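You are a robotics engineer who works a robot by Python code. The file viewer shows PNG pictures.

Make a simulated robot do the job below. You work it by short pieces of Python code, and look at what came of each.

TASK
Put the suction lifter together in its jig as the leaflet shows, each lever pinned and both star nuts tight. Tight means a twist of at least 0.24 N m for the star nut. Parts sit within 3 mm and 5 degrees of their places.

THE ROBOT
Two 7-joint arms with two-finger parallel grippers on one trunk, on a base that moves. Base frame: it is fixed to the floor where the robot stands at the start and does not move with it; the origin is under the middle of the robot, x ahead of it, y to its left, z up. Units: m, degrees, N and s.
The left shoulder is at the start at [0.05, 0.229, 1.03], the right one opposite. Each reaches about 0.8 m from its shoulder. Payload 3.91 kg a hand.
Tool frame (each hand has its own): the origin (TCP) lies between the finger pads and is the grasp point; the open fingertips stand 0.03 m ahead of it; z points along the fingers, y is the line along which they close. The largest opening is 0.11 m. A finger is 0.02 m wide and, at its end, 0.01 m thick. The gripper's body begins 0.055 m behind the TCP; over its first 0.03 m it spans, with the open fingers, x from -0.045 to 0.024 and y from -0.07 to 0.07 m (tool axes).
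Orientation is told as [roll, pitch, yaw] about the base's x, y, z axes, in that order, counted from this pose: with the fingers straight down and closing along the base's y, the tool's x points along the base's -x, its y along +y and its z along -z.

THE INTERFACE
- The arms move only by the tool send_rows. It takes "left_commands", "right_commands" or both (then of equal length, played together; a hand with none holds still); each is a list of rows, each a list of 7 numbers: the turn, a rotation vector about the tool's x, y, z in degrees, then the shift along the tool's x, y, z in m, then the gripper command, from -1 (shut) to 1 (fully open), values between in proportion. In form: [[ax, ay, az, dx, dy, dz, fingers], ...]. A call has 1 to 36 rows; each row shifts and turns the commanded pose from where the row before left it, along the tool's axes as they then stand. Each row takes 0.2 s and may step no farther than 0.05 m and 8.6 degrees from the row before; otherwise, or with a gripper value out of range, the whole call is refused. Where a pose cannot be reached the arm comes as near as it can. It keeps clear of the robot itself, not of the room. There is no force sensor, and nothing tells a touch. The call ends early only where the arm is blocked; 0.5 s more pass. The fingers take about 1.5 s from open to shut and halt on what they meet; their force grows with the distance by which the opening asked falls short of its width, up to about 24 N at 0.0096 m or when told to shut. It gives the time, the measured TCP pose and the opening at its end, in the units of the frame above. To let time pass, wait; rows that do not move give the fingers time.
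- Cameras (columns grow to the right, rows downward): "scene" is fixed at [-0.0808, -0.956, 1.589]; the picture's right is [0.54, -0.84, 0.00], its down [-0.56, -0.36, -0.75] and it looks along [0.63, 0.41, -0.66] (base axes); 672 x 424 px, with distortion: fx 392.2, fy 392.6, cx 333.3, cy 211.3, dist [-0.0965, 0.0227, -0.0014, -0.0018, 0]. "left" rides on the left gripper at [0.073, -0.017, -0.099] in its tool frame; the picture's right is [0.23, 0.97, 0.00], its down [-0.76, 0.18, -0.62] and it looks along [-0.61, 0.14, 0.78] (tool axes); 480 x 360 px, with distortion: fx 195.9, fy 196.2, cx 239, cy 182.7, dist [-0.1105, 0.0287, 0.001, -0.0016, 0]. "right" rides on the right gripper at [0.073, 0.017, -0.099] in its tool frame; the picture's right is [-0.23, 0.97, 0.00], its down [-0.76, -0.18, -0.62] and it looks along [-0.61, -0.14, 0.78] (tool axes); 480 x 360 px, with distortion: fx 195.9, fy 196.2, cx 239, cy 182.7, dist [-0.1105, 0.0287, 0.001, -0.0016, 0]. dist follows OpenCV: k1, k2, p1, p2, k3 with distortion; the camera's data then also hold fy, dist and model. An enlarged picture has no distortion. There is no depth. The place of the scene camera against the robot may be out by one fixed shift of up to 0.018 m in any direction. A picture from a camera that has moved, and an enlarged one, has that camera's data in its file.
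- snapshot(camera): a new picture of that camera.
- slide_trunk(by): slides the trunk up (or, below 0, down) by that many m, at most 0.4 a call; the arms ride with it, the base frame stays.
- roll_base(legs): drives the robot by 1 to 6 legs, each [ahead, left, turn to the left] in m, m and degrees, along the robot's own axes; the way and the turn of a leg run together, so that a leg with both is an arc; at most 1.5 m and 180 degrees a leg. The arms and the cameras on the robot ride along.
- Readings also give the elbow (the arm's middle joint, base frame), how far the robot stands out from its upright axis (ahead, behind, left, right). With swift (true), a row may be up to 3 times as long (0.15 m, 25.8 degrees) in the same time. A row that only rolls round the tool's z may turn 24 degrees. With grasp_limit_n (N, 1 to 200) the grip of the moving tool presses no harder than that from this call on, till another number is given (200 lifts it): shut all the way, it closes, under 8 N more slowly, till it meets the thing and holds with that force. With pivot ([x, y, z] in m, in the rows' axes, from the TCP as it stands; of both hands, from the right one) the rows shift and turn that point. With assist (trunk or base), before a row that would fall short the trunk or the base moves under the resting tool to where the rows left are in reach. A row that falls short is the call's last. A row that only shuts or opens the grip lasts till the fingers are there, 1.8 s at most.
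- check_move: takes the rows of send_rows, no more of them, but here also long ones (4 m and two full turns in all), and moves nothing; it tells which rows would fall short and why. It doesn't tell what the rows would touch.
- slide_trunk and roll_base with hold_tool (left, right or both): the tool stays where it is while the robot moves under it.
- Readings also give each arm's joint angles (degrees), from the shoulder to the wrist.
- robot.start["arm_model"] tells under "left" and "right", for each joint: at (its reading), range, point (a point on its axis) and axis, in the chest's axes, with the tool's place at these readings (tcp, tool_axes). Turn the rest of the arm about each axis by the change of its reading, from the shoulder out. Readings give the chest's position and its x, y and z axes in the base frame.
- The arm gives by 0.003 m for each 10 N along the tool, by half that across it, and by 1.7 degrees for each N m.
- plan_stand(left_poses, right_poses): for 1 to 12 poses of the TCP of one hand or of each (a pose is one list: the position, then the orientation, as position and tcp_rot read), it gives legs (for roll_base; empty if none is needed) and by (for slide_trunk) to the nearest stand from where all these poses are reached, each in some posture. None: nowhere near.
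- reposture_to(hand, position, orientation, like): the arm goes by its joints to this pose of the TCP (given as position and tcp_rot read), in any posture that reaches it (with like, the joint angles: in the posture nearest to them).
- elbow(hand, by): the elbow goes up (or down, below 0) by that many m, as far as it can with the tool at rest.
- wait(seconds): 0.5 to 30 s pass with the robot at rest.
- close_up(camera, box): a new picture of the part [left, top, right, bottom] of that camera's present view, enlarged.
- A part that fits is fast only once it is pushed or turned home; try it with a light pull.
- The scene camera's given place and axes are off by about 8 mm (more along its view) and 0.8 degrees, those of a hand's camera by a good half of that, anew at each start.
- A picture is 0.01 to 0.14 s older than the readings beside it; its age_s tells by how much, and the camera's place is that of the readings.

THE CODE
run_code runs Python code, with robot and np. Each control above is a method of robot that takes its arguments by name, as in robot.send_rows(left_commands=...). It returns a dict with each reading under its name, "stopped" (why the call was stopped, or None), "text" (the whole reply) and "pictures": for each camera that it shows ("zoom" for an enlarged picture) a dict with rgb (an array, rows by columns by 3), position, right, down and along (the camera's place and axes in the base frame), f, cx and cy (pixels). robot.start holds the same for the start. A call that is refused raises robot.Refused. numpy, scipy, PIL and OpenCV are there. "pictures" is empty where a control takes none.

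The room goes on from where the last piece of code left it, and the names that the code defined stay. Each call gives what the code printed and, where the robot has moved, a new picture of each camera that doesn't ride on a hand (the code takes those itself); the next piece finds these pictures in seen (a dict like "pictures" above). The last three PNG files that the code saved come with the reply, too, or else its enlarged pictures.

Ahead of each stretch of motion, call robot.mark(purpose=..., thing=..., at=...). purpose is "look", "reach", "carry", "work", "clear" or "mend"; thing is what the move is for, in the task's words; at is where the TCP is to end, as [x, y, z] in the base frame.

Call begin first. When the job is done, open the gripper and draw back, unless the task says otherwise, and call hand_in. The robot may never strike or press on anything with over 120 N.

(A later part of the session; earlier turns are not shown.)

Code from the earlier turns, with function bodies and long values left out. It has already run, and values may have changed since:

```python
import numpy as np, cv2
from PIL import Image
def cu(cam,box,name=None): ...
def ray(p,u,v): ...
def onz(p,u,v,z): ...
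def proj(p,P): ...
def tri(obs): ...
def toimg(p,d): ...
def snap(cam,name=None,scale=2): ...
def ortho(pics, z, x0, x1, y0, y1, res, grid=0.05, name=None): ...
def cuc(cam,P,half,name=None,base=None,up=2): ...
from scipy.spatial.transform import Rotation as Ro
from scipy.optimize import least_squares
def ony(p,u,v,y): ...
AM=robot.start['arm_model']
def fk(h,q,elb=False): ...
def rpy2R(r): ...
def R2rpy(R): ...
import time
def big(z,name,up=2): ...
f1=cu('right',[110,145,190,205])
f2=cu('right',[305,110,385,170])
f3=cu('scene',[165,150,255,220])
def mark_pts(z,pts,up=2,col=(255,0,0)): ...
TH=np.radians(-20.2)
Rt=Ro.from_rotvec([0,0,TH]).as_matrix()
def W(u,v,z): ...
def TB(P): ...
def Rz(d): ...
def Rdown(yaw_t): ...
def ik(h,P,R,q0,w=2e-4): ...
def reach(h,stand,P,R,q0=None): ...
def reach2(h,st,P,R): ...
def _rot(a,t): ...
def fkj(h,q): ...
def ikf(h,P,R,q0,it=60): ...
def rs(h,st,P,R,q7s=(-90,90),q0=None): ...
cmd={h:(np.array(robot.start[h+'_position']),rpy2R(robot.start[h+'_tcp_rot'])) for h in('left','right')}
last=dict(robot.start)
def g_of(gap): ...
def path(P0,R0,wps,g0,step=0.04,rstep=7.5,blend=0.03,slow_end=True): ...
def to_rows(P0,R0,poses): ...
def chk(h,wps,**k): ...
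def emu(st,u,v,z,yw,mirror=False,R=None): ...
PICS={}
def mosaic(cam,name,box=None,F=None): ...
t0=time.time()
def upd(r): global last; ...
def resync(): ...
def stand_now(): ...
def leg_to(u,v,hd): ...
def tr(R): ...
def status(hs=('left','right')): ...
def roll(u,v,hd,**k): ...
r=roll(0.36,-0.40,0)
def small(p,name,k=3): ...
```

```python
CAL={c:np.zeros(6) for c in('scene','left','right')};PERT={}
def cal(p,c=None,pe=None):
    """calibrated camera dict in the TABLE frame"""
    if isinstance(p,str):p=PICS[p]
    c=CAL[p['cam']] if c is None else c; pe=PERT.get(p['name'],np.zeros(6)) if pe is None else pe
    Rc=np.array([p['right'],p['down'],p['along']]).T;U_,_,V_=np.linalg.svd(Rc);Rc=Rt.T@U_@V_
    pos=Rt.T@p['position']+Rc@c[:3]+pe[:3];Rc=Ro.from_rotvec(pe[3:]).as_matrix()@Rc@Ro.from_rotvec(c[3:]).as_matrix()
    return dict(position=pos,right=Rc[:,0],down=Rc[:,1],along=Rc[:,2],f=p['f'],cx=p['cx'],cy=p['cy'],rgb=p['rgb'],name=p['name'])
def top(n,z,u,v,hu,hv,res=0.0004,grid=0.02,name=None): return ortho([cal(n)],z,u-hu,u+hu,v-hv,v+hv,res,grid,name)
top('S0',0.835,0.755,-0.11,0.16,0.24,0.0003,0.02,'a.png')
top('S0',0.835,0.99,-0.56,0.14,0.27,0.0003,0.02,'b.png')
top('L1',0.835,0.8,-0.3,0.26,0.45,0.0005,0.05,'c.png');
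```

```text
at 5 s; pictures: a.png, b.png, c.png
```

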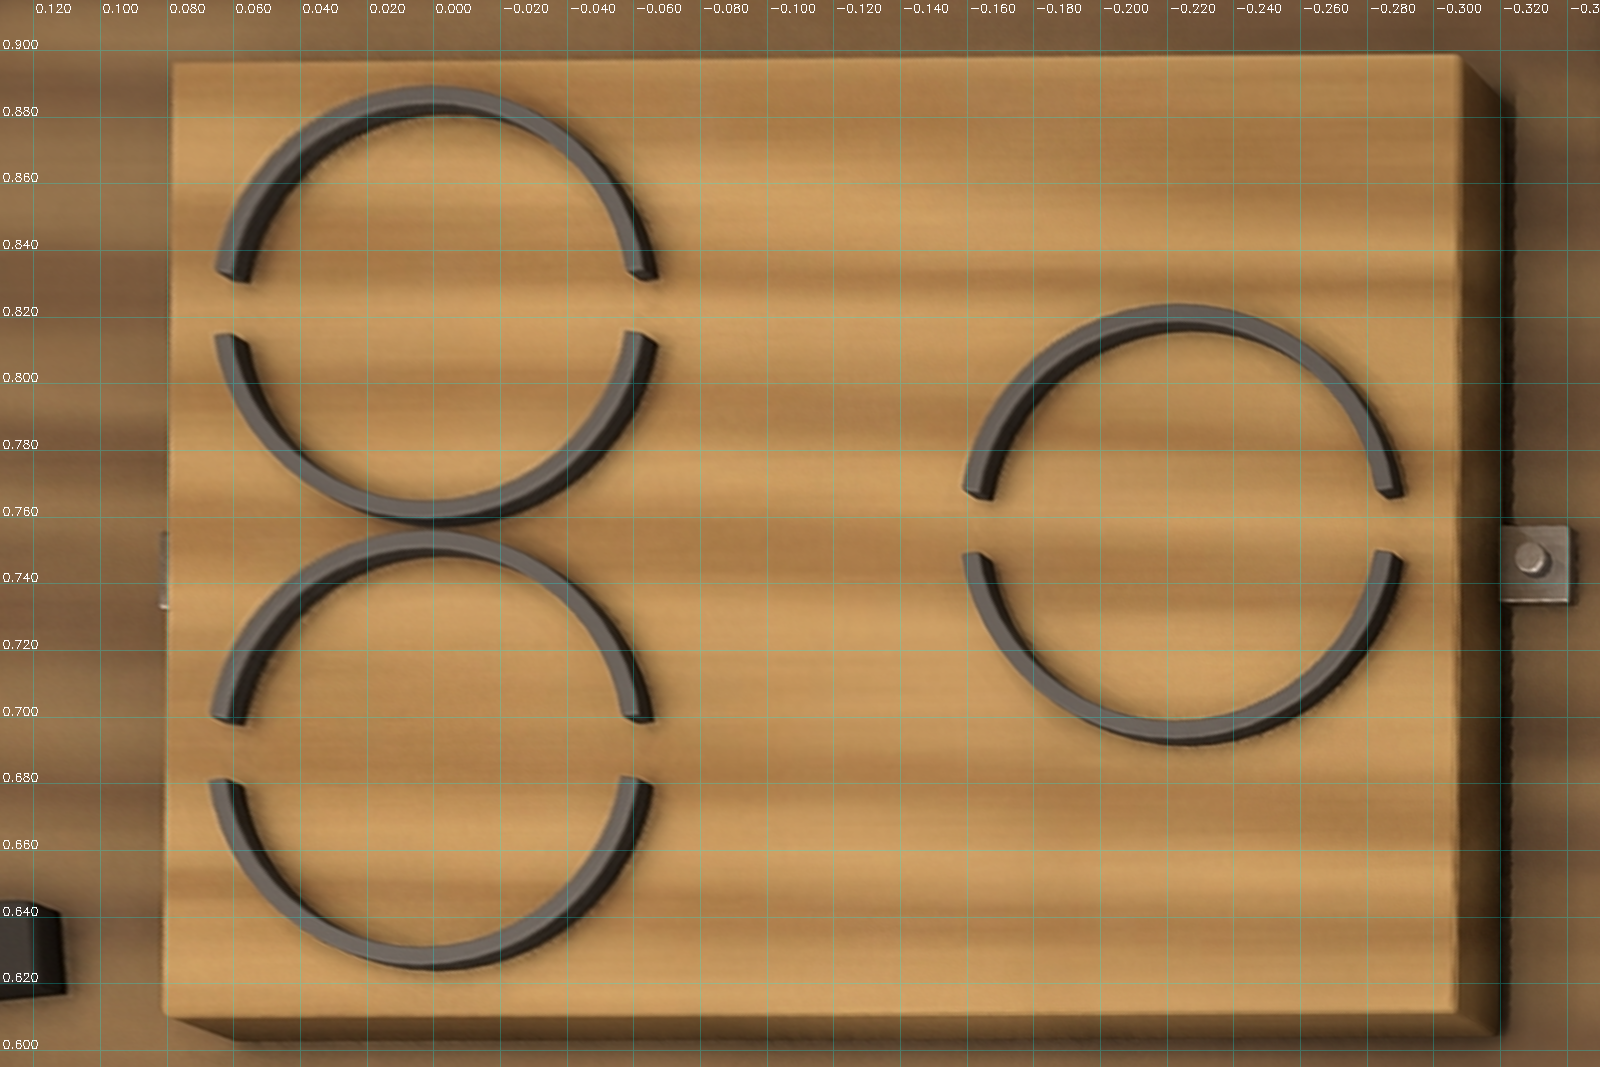

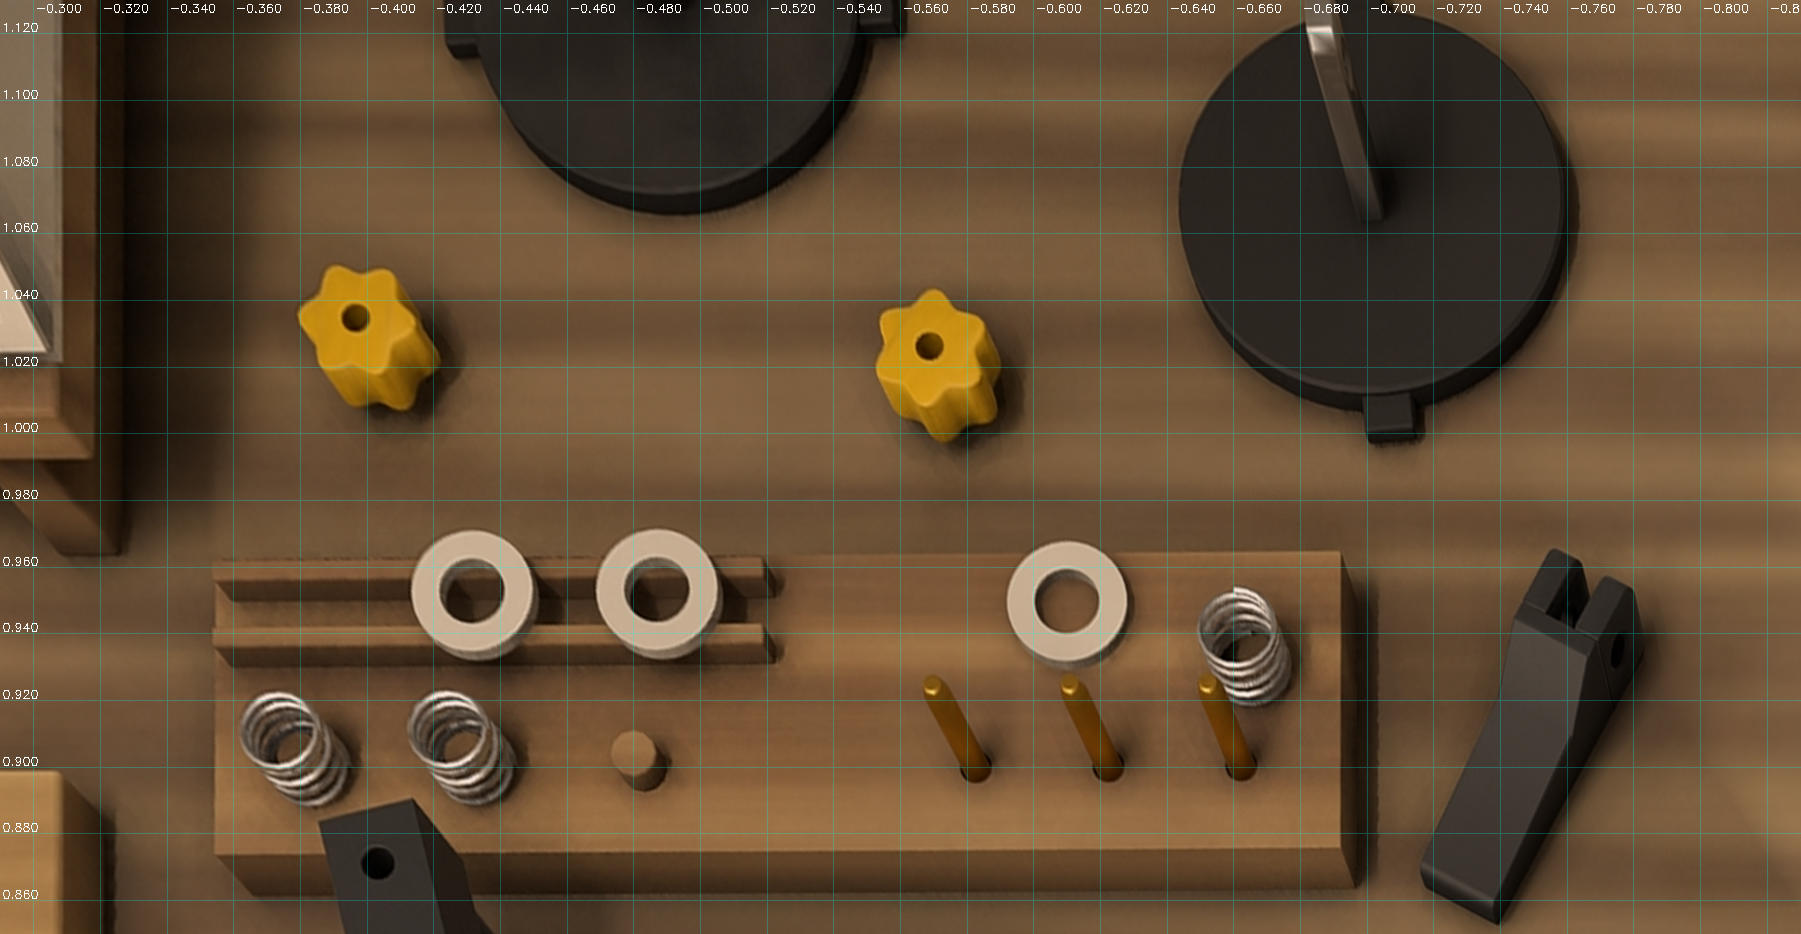

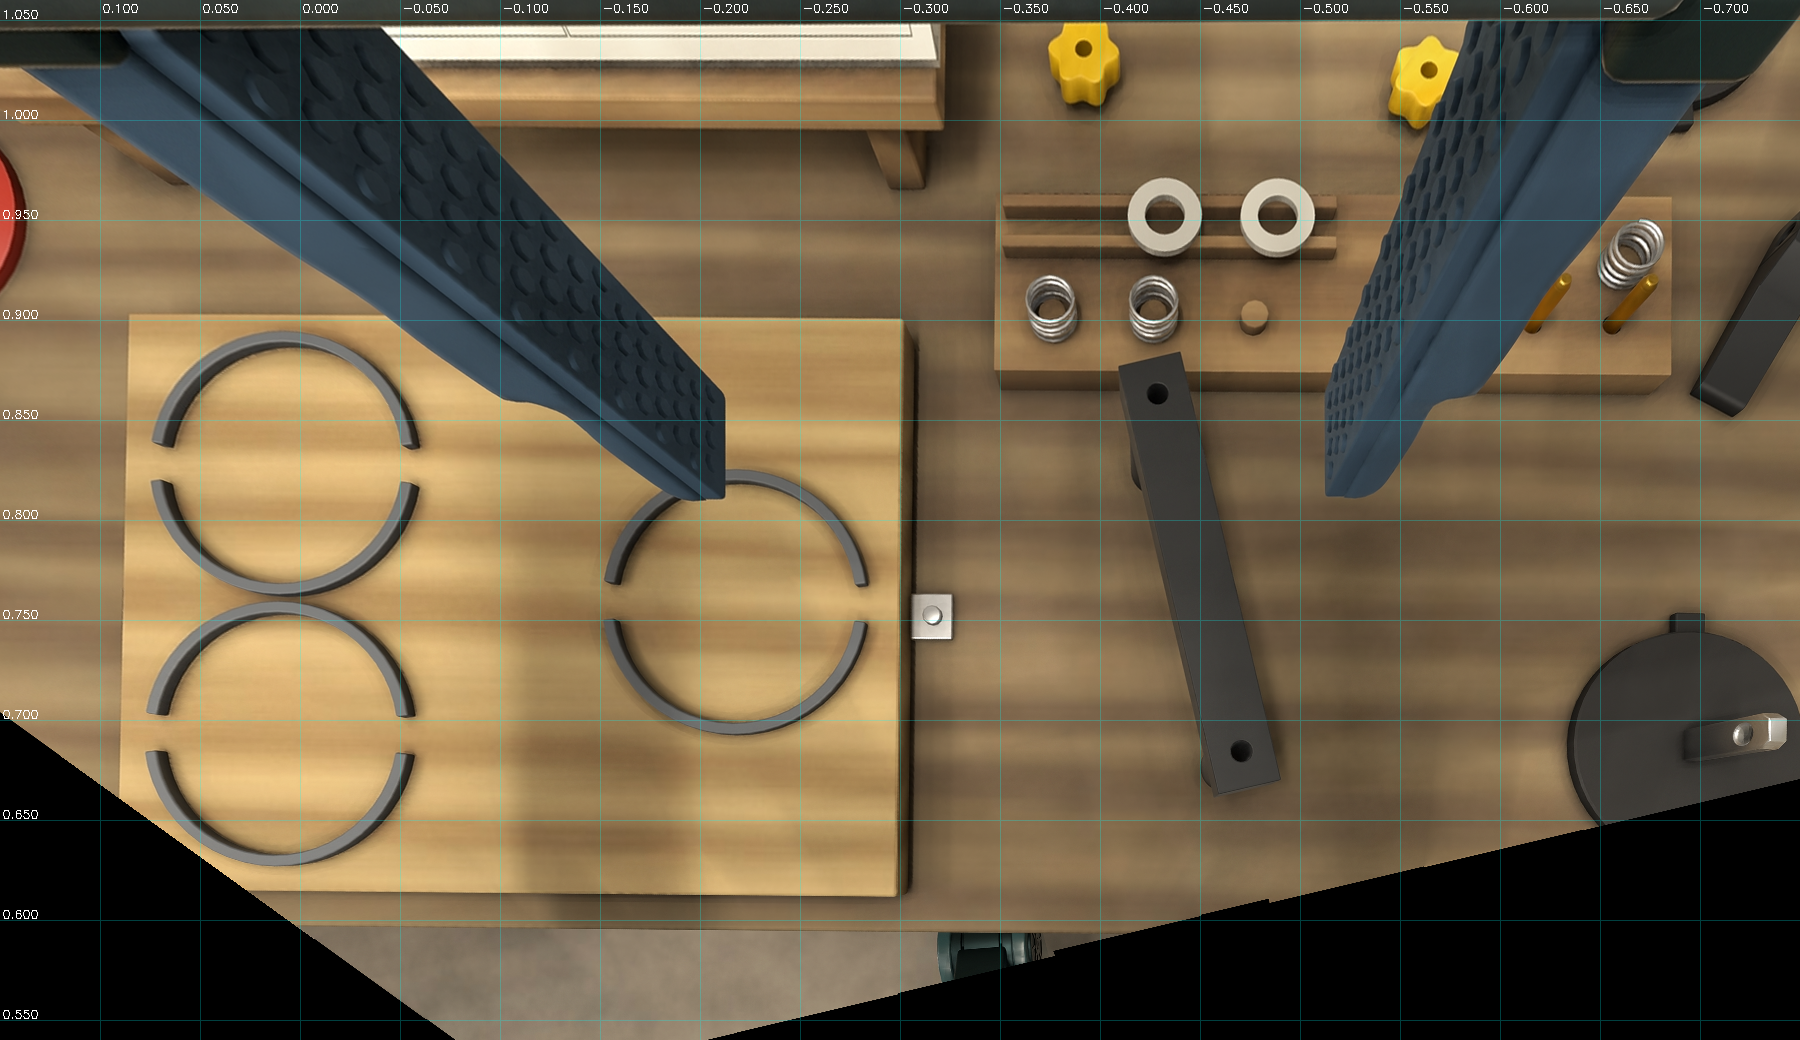

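```python
top('R1',0.835,0.8,-0.57,0.22,0.3,0.0005,0.05,'a.png')
a=top('R0',0.835,0.69,-0.33,0.11,0.45,0.0005,0.05)
b=top('L0',0.835,0.72,-0.03,0.14,0.45,0.0005,0.05)
Image.fromarray(np.vstack([a,b])).save('b.png');print(a.shape,b.shape)
top('S0',0.835,0.70,-0.6,0.12,0.25,0.0004,0.02,'c.png');
```

```text
(440, 1800, 3) (560, 1800, 3)
at 5 s; pictures: a.png, b.png, c.png
```

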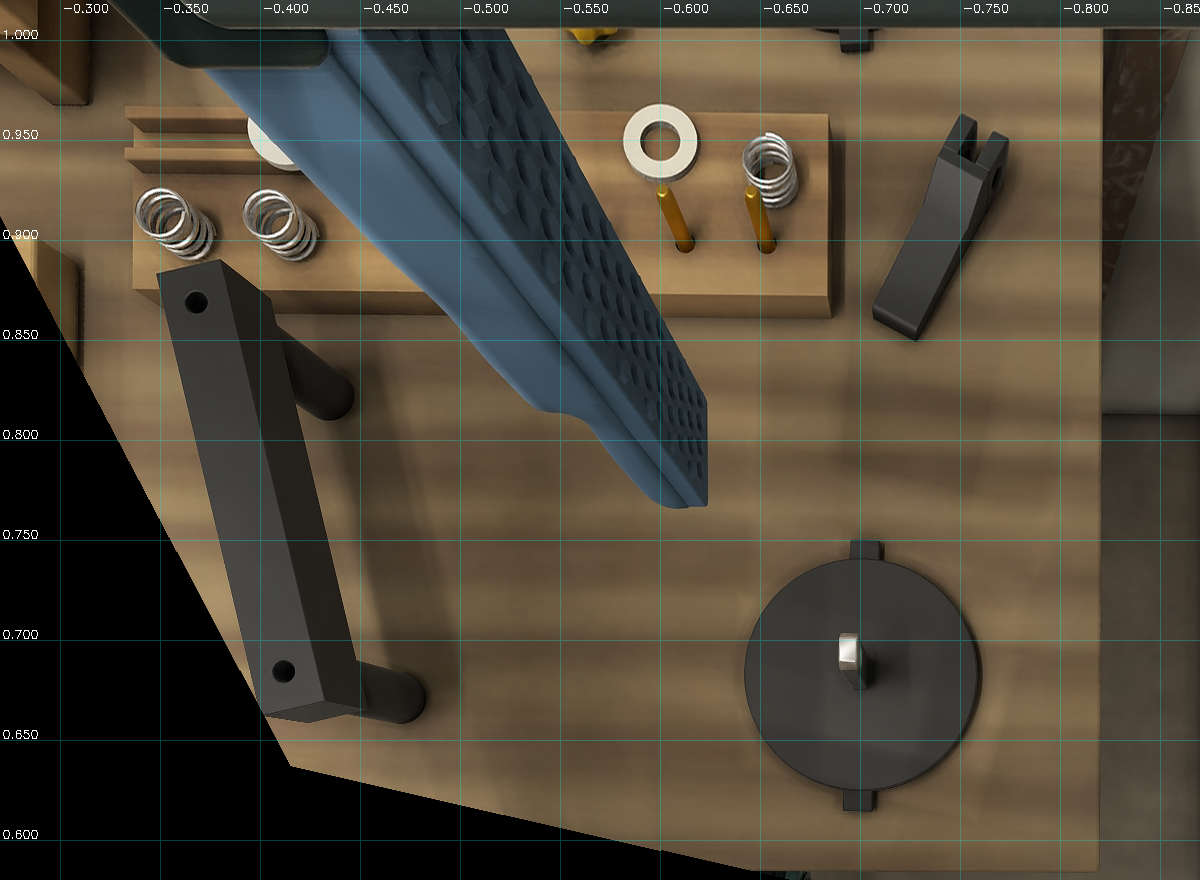

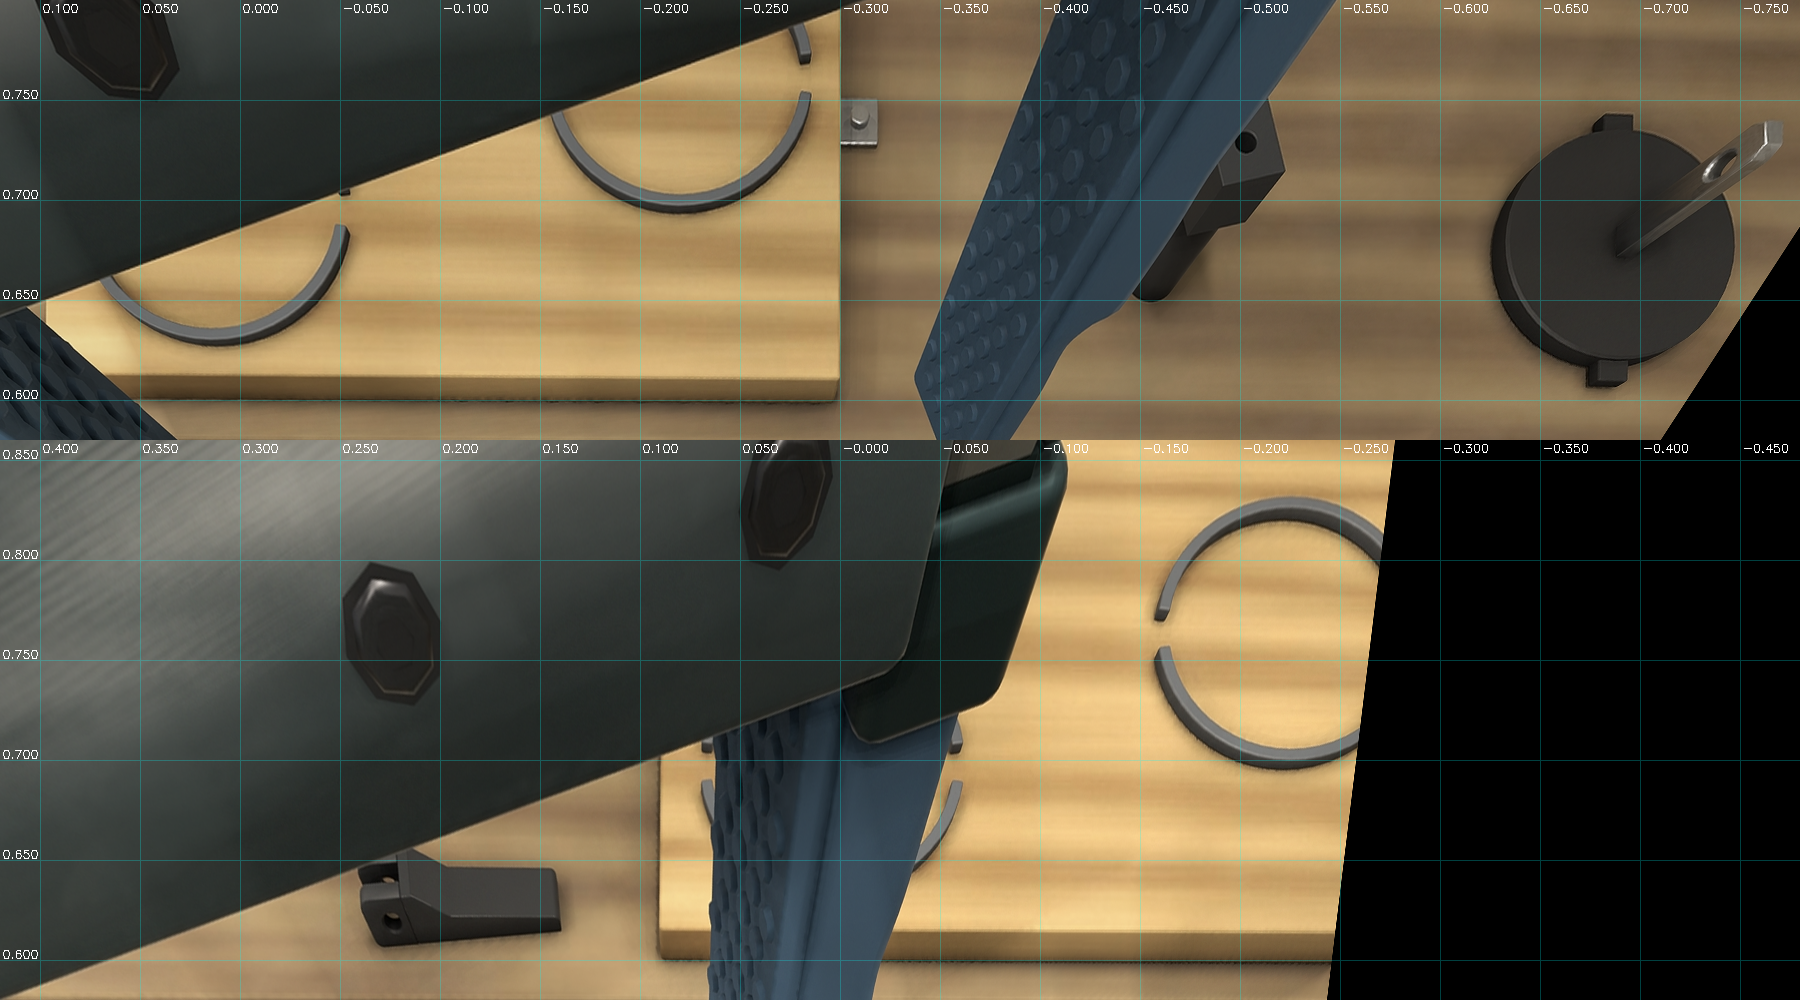

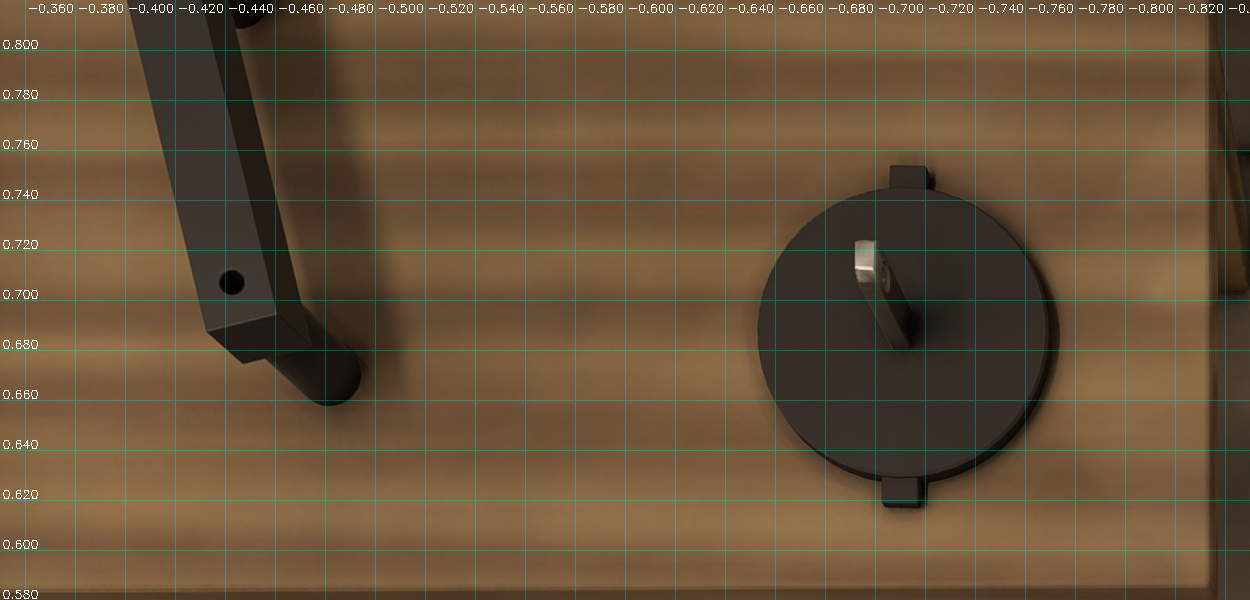

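```python
OBS=[]
def addo(n,z,u1,v1,res,d):
    c=cal(n)
    for k,(x,y) in d.items(): OBS.append((n,k,proj(c,[u1-y*res,v1-x*res,z])))
addo('S0',.835,.915,.13,.0003,dict(jBL=(172,62),jBR=(1461,54),jFL=(162,1015),jFR=(1457,1011),screw=(1529,556)))
addo('S0',.835,1.13,-.29,.0003,dict(n1=(355,317),n2=(929,345),w1=(472,590),w2=(657,589),w3=(1067,601),peg=(633,753),hF=(377,862),tFL=(214,854),tFR=(1340,846),tBR=(1340,551),p3=(1207,684),p2=(1069,684)))
addo('S0',.835,.82,-.35,.0004,dict(hN=(231,282),sA=(866,255)))
addo('L1',.835,1.06,.15,.0005,dict(jBL=(129,314),jBR=(903,319),jFR=(897,896),screw=(932,615),n1=(1083,48),n2=(1429,70),w1=(1165,214),w2=(1277,215),peg=(1254,313),hF=(1157,393),hN=(1241,751),tFL=(994,369),tFR=(1671,374),tBR=(1672,197),p3=(1653,280),p2=(1566,278),sA=(1781,730)))
addo('R1',.835,1.02,-.27,.0005,dict(w3=(660,140),hF=(196,302),hN=(283,671),tFL=(132,288),tFR=(830,295),tBR=(828,114),p3=(750,191),p2=(662,190),sA=(848,648)))
addo('R0',.835,.80,.12,.0005,dict(jFR=(839,379),screw=(860,117),hN=(1246,142),sA=(1774,133)))
addo('L0',.835,.86,.42,.0005,dict(jFL=(659,927-440)))
def crop(n,uv,half=100,up=3,pts=(),tick=20):
    p=PICS[n];x0,y0=int(round(uv[0]))-half,int(round(uv[1]))-half
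    M=np.array([[up,0,-x0*up],[0,up,-y0*up]],float)
    im=cv2.warpAffine(p['rgb'],M,(int(2*half*up),int(2*half*up)),flags=cv2.INTER_CUBIC)
    for q in pts: cv2.circle(im,(int(round((q[0]-x0)*up)),int(round((q[1]-y0)*up))),1,(255,0,0),-1)
    cv2.putText(im,'%s %d,%d x%g'%(n,x0,y0,up),(3,12),0,0.45,(255,255,0),1)
    return im
def tool2T(n,x): p=PICS[n];return Rt.T@(p['tcp']+p['rot']@np.array(x))
ims=[crop('L1',proj(cal('L1'),tool2T('L1',[0,s*0.055,0.03])),half=110,up=3) for s in(-1,1)]
ims2=[crop('S1',proj(cal('S1'),tool2T('L1',[0,s*0.058,0.03])),half=55,up=6) for s in(-1,1)]
Image.fromarray(np.vstack([np.hstack(ims),np.hstack(ims2)])).save('a.png')
```

```text
at 5 s; pictures: a.png
```

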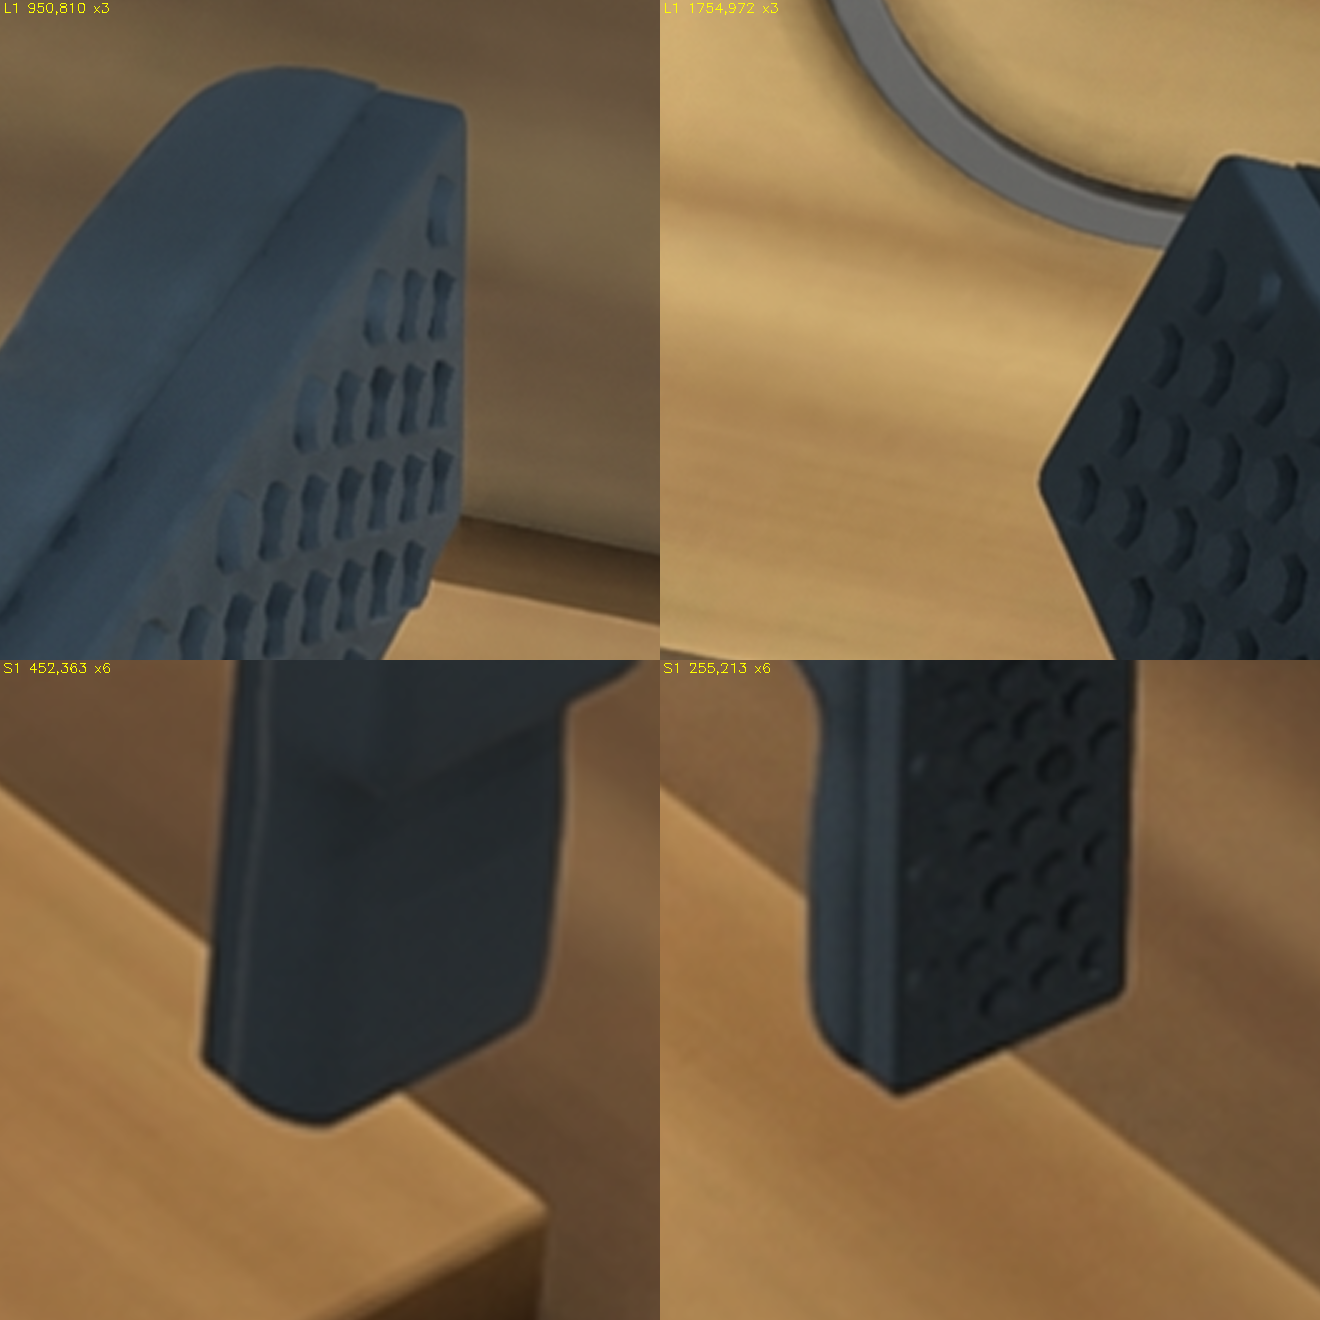

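```python
for a,b in(('L0','R0'),('L1','R1')):
    p,q=PICS[a],PICS[b];Rc=np.array([p['right'],p['down'],p['along']]).T
    print(p['position'],q['position'],(Rc.T@(q['position']-p['position'])).round(4),np.linalg.norm(q['position']-p['position']).round(4),np.linalg.norm(q['tcp']-p['tcp']).round(4))
for h in('left','right'):
    Ra=np.array(AM[h]['tool_axes']).T;p=PICS[h[0].upper()+'0'];Rc=np.array([p['right'],p['down'],p['along']]).T
    print((Ra.T@Rc).round(4).tolist(),(Ra.T@(p['position']-np.array(AM[h]['tcp'])-[0,0,1.03])).round(4))
```

```text
[ 0.2798 -0.0223  1.1812] [ 0.2465 -0.3409  1.1708] [-0.3027 -0.0883 -0.0574] 0.3205 0.3538
[ 0.4552 -0.6169  1.1811] [ 0.3166 -0.9056  1.1716] [-0.3032 -0.0865 -0.0568] 0.3204 0.3526
[[0.2273, -0.761, -0.6076], [0.9739, 0.1776, 0.1418], [-0.0002, -0.6239, 0.7815]] [ 0.0725 -0.0172 -0.0982]
[[-0.2259, -0.7612, -0.6079], [0.9741, -0.1762, -0.1412], [0.0004, -0.6242, 0.7813]] [ 0.0743  0.0169 -0.0978]
at 5 s; pictures: none, as the robot has not moved
```

```python
def orth(M): U_,_,V_=np.linalg.svd(M);return U_@V_
RN={'left':orth(np.array([[0.2268,-0.7612,-0.6076],[0.9739,0.1772,0.1415],[0,-0.6239,0.7815]])),'right':orth(np.array([[-0.2268,-0.7612,-0.6076],[0.9739,-0.1772,-0.1415],[0,-0.6239,0.7815]]))}
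TN={'left':np.array([0.0733,-0.0169,-0.0986]),'right':np.array([0.0733,0.0169,-0.0986])}
def rv(v):
    t=np.linalg.norm(v);return np.eye(3) if t<1e-12 else _rot(v/t,t)
def prep(p):
    Rc=Rt.T@orth(np.array([p['right'],p['down'],p['along']]).T);p['Rc0']=Rc;p['Pc0']=Rt.T@p['position']
    if p['cam']!='scene':
        h=p['cam'];p['Rt0']=Rc@RN[h].T;p['Pt0']=0.5*(p['Pc0']-p['Rt0']@TN[h]+Rt.T@p['tcp'])
def toolpose(n,PE=None):
    p=PICS[n];pe=(PERT if PE is None else PE).get(p.get('pose',n),np.zeros(6));return p['Pt0']+pe[:3],rv(pe[3:])@p['Rt0']
def cal(n,C=None,PE=None):
    p=PICS[n];h=p['cam'];c=(CAL if C is None else C)[h]
    if 'Rc0' not in p: prep(p)
    if h=='scene': pos=p['Pc0']+c[:3];Rc=p['Rc0']@rv(c[3:])
    else:
        P,R=toolpose(n,PE);pos=P+R@(TN[h]+c[:3]);Rc=R@RN[h]@rv(c[3:])
    return dict(position=pos,right=Rc[:,0],down=Rc[:,1],along=Rc[:,2],f=p['f'],cx=p['cx'],cy=p['cy'],rgb=p['rgb'],name=n)
for n in PICS: prep(PICS[n])
def conv(z,n,uv): p=PICS[n];return np.array([(uv[0]-z['cx'])/z['f']*p['f']+p['cx'],(uv[1]-z['cy'])/z['f']*p['f']+p['cy']])
A_=np.array
FOBS=[('L1','L1',1,-1,A_([467,105])/3+[950,810]),('L1','L1',-1,-1,A_([461,520])/3+[950,810]),('L1','L1',1,1,A_([562,150])/3+[1754,972]),('L1','L1',-1,1,A_([376,482])/3+[1754,972]),
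 ('S1','L1',1,-1,A_([200,398])/6+[452,363]),('S1','L1',1,1,A_([238,440])/6+[255,213]),('S1','L1',-1,1,A_([465,340])/6+[255,213]),
 ('R0','R0',1,-1,conv(f1,'R0',(344.7,66.2))),('R0','R0',-1,-1,conv(f1,'R0',(407.2,183.7))),('R0','R0',1,1,conv(f2,'R0',(99.2,89.7))),('R0','R0',-1,1,conv(f2,'R0',(93.2,227.2))),
 ('S0','R0',1,1,conv(f3,'S0',(183.2,258.2))),('S0','R0',-1,1,conv(f3,'S0',(221.2,231.7)))]
PTS={}
for k in set(o[1] for o in OBS):
    ob=[(cal(n),*uv) for n,kk,uv in OBS if kk==k]
    if len(ob)>1: PTS[k]=tri(ob)[0]
FING=np.array([0.01,0.0,0.03])
def ba0():
    global FING
    pk=list(PTS);hp=[n for n in PICS if PICS[n]['cam']!='scene'];cs=list(CAL)
    x0=np.r_[np.concatenate([CAL[c] for c in cs]),np.concatenate([PERT.get(n,np.zeros(6)) for n in hp]),np.concatenate([PTS[k] for k in pk]),FING]
    def un(x):
        i=18;C={c:x[6*j:6*j+6] for j,c in enumerate(cs)};PE={n:x[i+6*j:i+6*j+6] for j,n in enumerate(hp)};i+=6*len(hp)
        return C,PE,{k:x[i+3*j:i+3*j+3] for j,k in enumerate(pk)},x[-3:]
    def f(x):
        C,PE,PP,F=un(x);cm={n:cal(n,C,PE) for n in PICS};r=[]
        for n,k,uv in OBS:
            if k in PP: r.append((proj(cm[n],PP[k])-uv)/1.0)
        for n,t,sx,sy,uv in FOBS:
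            P,R=toolpose(t,PE);r.append((proj(cm[n],P+R@[sx*F[0],sy*(PICS[t]['gap']/2+F[1]),F[2]])-uv)/1.0)
        for c in cs: r.append(C[c]/np.r_[[0.005]*3,[0.008]*3])
        for n in hp: r.append(PE[n]/np.r_[[0.0005]*3,[0.0008]*3])
        r.append((F-[0.01,0,0.03])/[0.001,0.0007,0.001])
        for grp in (['jBL','jBR','jFL','jFR'],['tFL','tFR','tBR'],['n1','n2'],['w1','w2'],['hF','hN'],['p2','p3']):
            zs=np.array([PP[k][2] for k in grp]);r.append((zs-zs.mean())/0.0002)
        return np.concatenate(r)
    s=least_squares(f,x0,loss='soft_l1',x_scale=0.001);C,PE,PP,FING=un(s.x);CAL.update(C);PERT.update(PE);PTS.update(PP)
    cov=np.linalg.inv(s.jac.T@s.jac);sd=np.sqrt(np.diag(cov))
    for j,c in enumerate(cs):print(c,(CAL[c][:3]*1000).round(2),np.degrees(CAL[c][3:]).round(3),'sd',(sd[6*j:6*j+3]*1000).round(2))
    print({n:(PERT[n]*1000).round(1).tolist() for n in hp},FING)
    print('res',np.round(s.fun[:2*len([o for o in OBS if o[1] in PP])+2*len(FOBS)],1))
    for k in sorted(pk):print(k,PTS[k].round(4))
ba0()
```

```text
scene [-9.62  4.79 -4.38] [0.446 0.608 0.267] sd [1.76 1.56 1.85]
left [ 0.34 -5.52  0.82] [-0.38   0.138  0.063] sd [0.49 0.35 1.21]
right [-5.4  -2.84  5.25] [-0.167 -0.52  -0.001] sd [0.48 0.25 1.2 ]
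{'R0': [-0.1, -0.2, 0.3, -0.3, 0.1, -0.8], 'L0': [-0.1, 0.0, -0.1, 0.0, 0.2, -0.0], 'R1': [0.1, 0.1, 0.1, 0.2, -0.2, 0.3], 'L1': [0.2, 0.1, -0.2, -0.0, -0.3, 0.1]} [0.00966961 0.00048435 0.02967536]
res [-0.2 -0.3 -0.2 -0.2  0.3 -0.2  0.1 -0.  -0.3  0.8  0.1 -0.1 -0.2  0.3
  0.2  0.3 -0.3 -0.1 -0.  -0.   0.2 -0.2  0.1  0.1  0.4 -0.1  0.2  0.7
 -0.1  0.7 -0.1 -0.3  0.4 -0.2  0.4 -0.2 -0.5 -1.2 -0.2 -0.1 -0.2 -0.
  0.4  0.4  0.   0.   0.  -0.1 -0.   0.3  0.3 -0.  -0.3  0.2  0.1 -0.2
 -0.7 -0.2  0.  -0.4  0.6 -0.2 -0.5  0.2 -0.1  0.3  0.1  0.3 -0.1 -0.4
  0.3  0.2 -0.  -0.   0.7  0.4 -0.2  0.1 -0.2 -0.1  3.8 -0.   0.4  0.1
 -0.6 -0.4  0.3  0.1 -1.2 -0.1 -0.8 -0.7  0.1  0.7  0.9 -0.3 -0.6 -0.1
  0.1 -0.3 -0.4  1.1 -0.1 -1.1  0.6  0.4 -0.3 -0.6 -0.6  0.1  0.1  0.2
  0.5 -0.7 -0.1  0.6  0.7 -0.3 -0.8 -1.   0.4  1.  -1.3  0.5  0.5  0.2]
hF [ 0.8365 -0.4324  0.881 ]
hN [ 0.6807 -0.4686  0.8812]
jBL [0.9068 0.0843 0.836 ]
jBR [ 0.9035 -0.3057  0.8359]
jFL [0.6186 0.0874 0.836 ]
jFR [ 0.6146 -0.3033  0.8359]
n1 [ 1.0392 -0.3957  0.8364]
n2 [ 1.0278 -0.5688  0.8364]
p2 [ 0.9013 -0.6209  0.8625]
p3 [ 0.9005 -0.6608  0.8625]
peg [ 0.9029 -0.4807  0.8399]
sA [ 0.6907 -0.7058  0.8764]
screw [ 0.7586 -0.317   0.8246]
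tBR [ 0.9656 -0.6914  0.8341]
tFL [ 0.8793 -0.3507  0.8342]
tFR [ 0.8764 -0.6906  0.8341]
w1 [ 0.9475 -0.4365  0.8452]
w2 [ 0.947  -0.4912  0.8451]
w3 [ 0.9459 -0.6114  0.8406]
at 5 s; pictures: none, as the robot has not moved
```

```python
def arc(cx,cy,r,a0=0,a1=360,n=48,sg=1):
    a=np.radians(a0+(a1-a0)*(np.arange(n)+0.5)/n);d=np.c_[np.cos(a),np.sin(a)];return np.array([cx,cy])+r*d,sg*d
def seg(p,q,n=6,m=0.15):
    p,q=np.array(p,float),np.array(q,float);t=np.linspace(m,1-m,n)[:,None];d=(q-p)/np.linalg.norm(q-p);return p+(q-p)*t,np.tile([d[1],-d[0]],(n,1))   # ccw outline -> outward normal
def rect(x0,x1,y0,y1,n=6,sides='0123',m=0.15):
    c=[(x0,y0),(x1,y0),(x1,y1),(x0,y1)];return cat([seg(c[i],c[(i+1)%4],n,m) for i in range(4) if str(i) in sides])
def cat(L): return tuple(np.concatenate([l[i] for l in L]) for i in range(len(L[0])))
def prism(o,z0,z1,mode='sil',M=None):
    """edges: P,T,N1,N2,kind.  N1,N2 = normals of the 2 faces. kind 0: silhouette only, 1: any visible, 2: contact (wall faces camera)"""
    xy,n=o;k=len(xy);n3=np.c_[n,np.zeros(k)];T=np.c_[-n[:,1],n[:,0],np.zeros(k)];up=np.tile([0,0,1.],(k,1));L=[]
    if z1 is not None: L.append((np.c_[xy,np.full(k,z1)],T,n3,up,np.full(k,1 if mode=='all' else 0)))
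    if z0 is not None: L.append((np.c_[xy,np.full(k,z0)],T,n3,-up,np.full(k,0)))
    E=cat(L)
    return E if M is None else xf(E,np.zeros(3),M)
def line(p,q,n1,n2,n=6,kind=0,m=0.15):
    p,q=np.array(p,float),np.array(q,float);t=np.linspace(m,1-m,n)[:,None];d=(q-p)/np.linalg.norm(q-p)
    return p+(q-p)*t,np.tile(d,(n,1)),np.tile(np.array(n1,float),(n,1)),np.tile(np.array(n2,float),(n,1)),np.full(n,kind)
def posts(x0,x1,y0,y1,z0,z1,n=6,kind=0):
    return cat([line((x,y,z0),(x,y,z1),(sx,0,0),(0,sy,0),n,kind) for x,sx in((x0,-1),(x1,1)) for y,sy in((y0,-1),(y1,1))])
def xf(E,P,R): return E[0]@R.T+P,E[1]@R.T,E[2]@R.T,E[3]@R.T,E[4]
def raybox(o,X,lo,hi):
    d=X-o
    with np.errstate(divide='ignore',invalid='ignore'):
        a=(np.array(lo)-o)/d;b=(np.array(hi)-o)/d
    t0=np.minimum(a,b).max(1);t1=np.maximum(a,b).min(1);return (t0<t1)&(t0<1)&(t1>0)
def hidden(n,X,c):
    p=PICS[n];m=np.zeros(len(X),bool)
    for (P,R,g) in ([(*toolpose(n),p['gap'])] if p['cam']!='scene' else [])+p.get('others',[]):
        o=R.T@(c['position']-P);Y=(X-P)@R;g=g/2
        for lo,hi in (([-.0112,g-.0005,-.06],[.0112,g+.0125,.031]),([-.0112,-g-.0125,-.06],[.0112,-g+.0005,.031]),([-.0125,g,-.06],[.0125,g+.018,0.012]),([-.0125,-g-.018,-.06],[.0125,-g,.012]),([-.016,g-.003,-.06],[.016,g+.022,-.038]),([-.016,-g-.022,-.06],[.016,-g+.003,-.038]),([-.05,-.075,-.2],[.026,.075,-.052])):
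            m|=raybox(o,Y,lo,hi)
    return m
def visible(n,E,c):
    P,T,N1,N2,K=E;d=c['position']-P;d/=np.linalg.norm(d,axis=1)[:,None];a=(d*N1).sum(1);b=(d*N2).sum(1)
    m=np.where(K==0,a*b<0,(a>0)|(b>0));uv=proj(c,P);h,w=c['rgb'].shape[:2]
    return m&(uv[:,0]>15)&(uv[:,0]<w-15)&(uv[:,1]>15)&(uv[:,1]<h-15)&(-d@c['along']>0)&~hidden(n,P,c)
def find_edges(n,E,win,gmin=3.0,extra=None):
    c=cal(n);m=visible(n,E,c)
    if extra is not None: m&=extra(E[0],c)
    idx=np.where(m)[0]
    if len(idx)==0:return idx,np.zeros((0,2)),np.zeros((0,2))
    uv=proj(c,E[0][idx]);t=proj(c,E[0][idx]+1e-4*E[1][idx])-uv;t/=np.linalg.norm(t,axis=1)[:,None];nr=np.c_[-t[:,1],t[:,0]]
    s=np.arange(-win-2,win+2.01,0.5);pr=0
    for k in(-2,-1,0,1,2):
        G=(uv[:,None]+s[None,:,None]*nr[:,None]+k*t[:,None]).astype(np.float32);sm=cv2.remap(c['rgb'],G[...,0],G[...,1],cv2.INTER_LINEAR).astype(float);pr=pr+sm/5
    from scipy.ndimage import gaussian_filter1d as gf
    g=np.linalg.norm(gf(pr,1.6,axis=1,order=1),axis=2)*2;sc=g*np.exp(-0.5*(s/(win*0.9))**2)
    pk=np.zeros_like(g,bool);pk[:,3:-3]=(g[:,3:-3]>=g[:,2:-4])&(g[:,3:-3]>=g[:,4:-2]);j=np.argmax(sc*pk,1);i=np.arange(len(j));j=np.clip(j,1,len(s)-2)
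    a,b,d=g[i,j-1],g[i,j],g[i,j+1];off=s[j]+0.5*np.clip(0.5*(a-d)/np.minimum(a-2*b+d,-1e-9),-1,1)
    ok=(b>gmin)&pk[i,j]&(pr.sum(2).min(1)>3)
    return idx[ok],(uv+off[:,None]*nr)[ok],nr[ok]
V={}   # all model parameters (table frame)
def fit(items,free,wins=(12,6,3),prior=None,cams=(),perts=(),show=True,extra=None,pts=False):
    """items: list of (model fn(V)->edges, [pics]).  free: names in V."""
    prior=prior or {};V0=dict(V);pk=list(PTS) if pts else []
    for win in wins:
        D=[]
        for fn,ps in items:
            E=fn(V)
            for n in ps:
                idx,e,nr=find_edges(n,E,win,extra=extra)
                if len(idx):D.append((fn,n,idx,e,nr))
        x0=np.r_[[V[k] for k in free],np.concatenate([CAL[c] for c in cams]+[PERT.get(n,np.zeros(6)) for n in perts]+[PTS[k] for k in pk]+[[]])]
        def un(x):
            v={**V,**dict(zip(free,x))};i=len(free);C=dict(CAL);PE=dict(PERT)
            for c in cams:C[c]=x[i:i+6];i+=6
            for n in perts:PE[n]=x[i:i+6];i+=6
            return v,C,PE,{k:x[i+3*j:i+3*j+3] for j,k in enumerate(pk)}
        def f(x):
            v,C,PE,PP=un(x);v['_PE']=PE;Ec={};cm={};r=[]
            def cc(n):
                if n not in cm:cm[n]=cal(n,C,PE)
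                return cm[n]
            for fn,n,idx,e,nr in D:
                if fn not in Ec:Ec[fn]=fn(v)[0]
                d=((proj(cc(n),Ec[fn][idx])-e)*nr).sum(1);s0=max(0.7,win/5)
                r.append(np.sign(d)*np.sqrt(np.log1p((d/s0)**2))*s0/1.5)
            if pts:
                for n,k,uv in OBS:
                    if k in PP: d=proj(cc(n),PP[k])-uv;r.append(d/np.sqrt(1+np.abs(d)/2))
                for n,t,sx,sy,uv in FOBS:
                    P,R=toolpose(t,PE);r.append(proj(cc(n),P+R@[sx*v['fx'],sy*(PICS[t]['gap']/2+v['fy']),v['fz']])-uv)
            for c in cams: r.append(C[c]/np.r_[[0.005]*3,[0.008]*3])
            for n in perts: r.append(PE[n]/np.r_[[0.0005]*3,[0.0008]*3])
            r.append(np.array([(v[k]-prior[k][0])/prior[k][1] if k in prior else (v[k]-V0[k])/0.02 for k in free]))
            return np.concatenate(r)
        s=least_squares(f,x0,x_scale=0.001,max_nfev=12);v,C,PE,PP=un(s.x);V.update({k:float(v[k]) for k in free});CAL.update(C);PERT.update(PE);PTS.update(PP)
    sd=np.sqrt(np.diag(np.linalg.inv(s.jac.T@s.jac)))
    if show:
        print(' '.join('%s=%.2f(%.2f)'%((k,np.degrees(V[k]),np.degrees(e)) if k.split('_')[-1] in('a','rx','ry','rz') else (k,V[k]*1000,e*1000)) for k,e in zip(free,sd)))
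        i=len(free)
        for c in cams: print(c,(CAL[c][:3]*1000).round(2),np.degrees(CAL[c][3:]).round(3),'sd',(sd[i:i+3]*1000).round(2));i+=6
        if perts: print({n:(PERT[n]*1000).round(1).tolist() for n in perts})
        o=[]
        for fn,n,idx,e,nr in D:
            d=np.abs(((proj(cal(n),fn(V)[0][idx])-e)*nr).sum(1));o.append('%s:%d/%.2f'%(n,len(idx),np.median(d)))
        print(' '.join(o))
def overlay(n,fns,size=600,pad=25,ctr=None,half=None,rot=False):
    c=cal(n);P=[]
    for fn in fns: E=fn(V);P.append(E[0][visible(n,E,c)])
    uv=proj(c,np.concatenate(P)) if P else np.zeros((0,2))
    if ctr is None:
        lo,hi=uv.min(0),uv.max(0);ct=(lo+hi)/2;half=half or int((hi-lo).max()/2+pad)
    else: ct=proj(c,ctr)
    im=crop(n,ct,half,size/(2*half),uv);return cv2.resize(im,(size,size))
def sheet(ims,name,cols=3):
    while len(ims)%cols and len(ims)>cols: ims=ims+[np.zeros_like(ims[0])]
    Image.fromarray(np.vstack([np.hstack(ims[i:i+cols]) for i in range(0,len(ims),cols)])).save(name)
def rz(a): return _rot(np.array([0,0,1.]),a)
V.update(fx=FING[0],fy=FING[1],fz=FING[2],zt=0.820,j_u=0.761,j_v=-0.109,j_a=np.radians(-0.52),zj=0.836,jhu=0.144,jhv=0.195,rv1=-0.112,rv2=0.112,rdu=0.067,rin=0.060,rout=0.065,rh=0.004,rgap=0.009)
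def ringc(v): return [(0,v['rv1']),(-v['rdu'],v['rv2']),(v['rdu'],v['rv2'])]
def m_jig(v):
    L=[prism(rect(-v['jhu'],v['jhu'],-v['jhv'],v['jhv'],14),None,v['zj'],'all')]
    for x,y in ringc(v):
        for a0 in(-78,102):
            L+=[prism(arc(x,y,v['rout'],a0,a0+156,14),v['zj'],v['zj']+v['rh']),prism(arc(x,y,v['rin'],a0,a0+156,14,-1),v['zj'],v['zj']+v['rh'])]
    return xf(cat(L),[v['j_u'],v['j_v'],0],rz(v['j_a']))
V.update(pr=0.058,pth=0.006,tw=0.007,tl=0.068,tth=0.005,sw=0.007,st=0.004,sh=0.0564,A_u=0.689,A_v=-0.7058,A_a=np.radians(-1.5),B_u=1.087,B_v=-0.698,B_a=np.radians(4),C_u=1.147,C_v=-0.482,C_a=np.radians(93))
def pad_local(v,stem=True):
    L=[prism(arc(0,0,v['pr'],a0,a0+156,20),0,v['pth']) for a0 in(12,192)]
    L+=[prism(rect(v['pr'],v['tl'],-v['tw'],v['tw'],4,'012',0.25),0,v['tth']),prism(rect(-v['tl'],-v['pr'],-v['tw'],v['tw'],4,'023',0.25),0,v['tth'])]
    return cat(L)
def m_pad(k,z='zt'): return lambda v: xf(pad_local(v),[v[k+'_u'],v[k+'_v'],v[z]],rz(v[k+'_a']))
mA,mB,mC=m_pad('A'),m_pad('B'),m_pad('C')
fit([(m_jig,['S0','L1','R0','L0'])],['j_u','j_v','j_a','zj','jhu','jhv','rv1','rv2','rdu','rin','rout','rh'],wins=(8,4,3))
fit([(mA,['S0','L1','R0','R1'])],['A_u','A_v','A_a','zt','pr','pth','tw','tl','tth'],wins=(8,4,3))
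fit([(mB,['S0']),(mC,['S0'])],['B_u','B_v','B_a','C_u','C_v','C_a'],wins=(16,8,3))
sheet([overlay('S0',[mA]),overlay('R1',[mA]),overlay('L1',[mA]),overlay('S0',[mB]),overlay('S0',[mC]),overlay('L1',[m_jig])],'a.png')
```

```text
j_u=761.21(0.09) j_v=-109.32(0.19) j_a=-0.52(0.03) zj=836.09(0.14) jhu=145.18(0.12) jhv=195.14(0.17) rv1=-114.46(0.20) rv2=111.27(0.21) rdu=67.18(0.09) rin=60.23(0.10) rout=65.14(0.10) rh=4.83(0.21)
S0:224/0.48 L1:205/0.38 R0:32/0.21 L0:37/1.03
A_u=690.37(0.09) A_v=-705.18(0.08) A_a=-1.77(0.12) zt=820.10(0.19) pr=58.58(0.10) pth=7.07(0.34) tw=7.26(0.16) tl=68.79(0.14) tth=5.51(0.33)
S0:63/0.84 L1:35/1.88 R0:62/0.61 R1:64/0.63
B_u=1080.26(0.24) B_v=-699.09(0.16) B_a=3.77(0.23) C_u=1144.65(0.23) C_v=-484.32(0.25) C_a=92.29(0.35)
S0:61/0.50 S0:63/0.41
at 5 s; pictures: a.png
```

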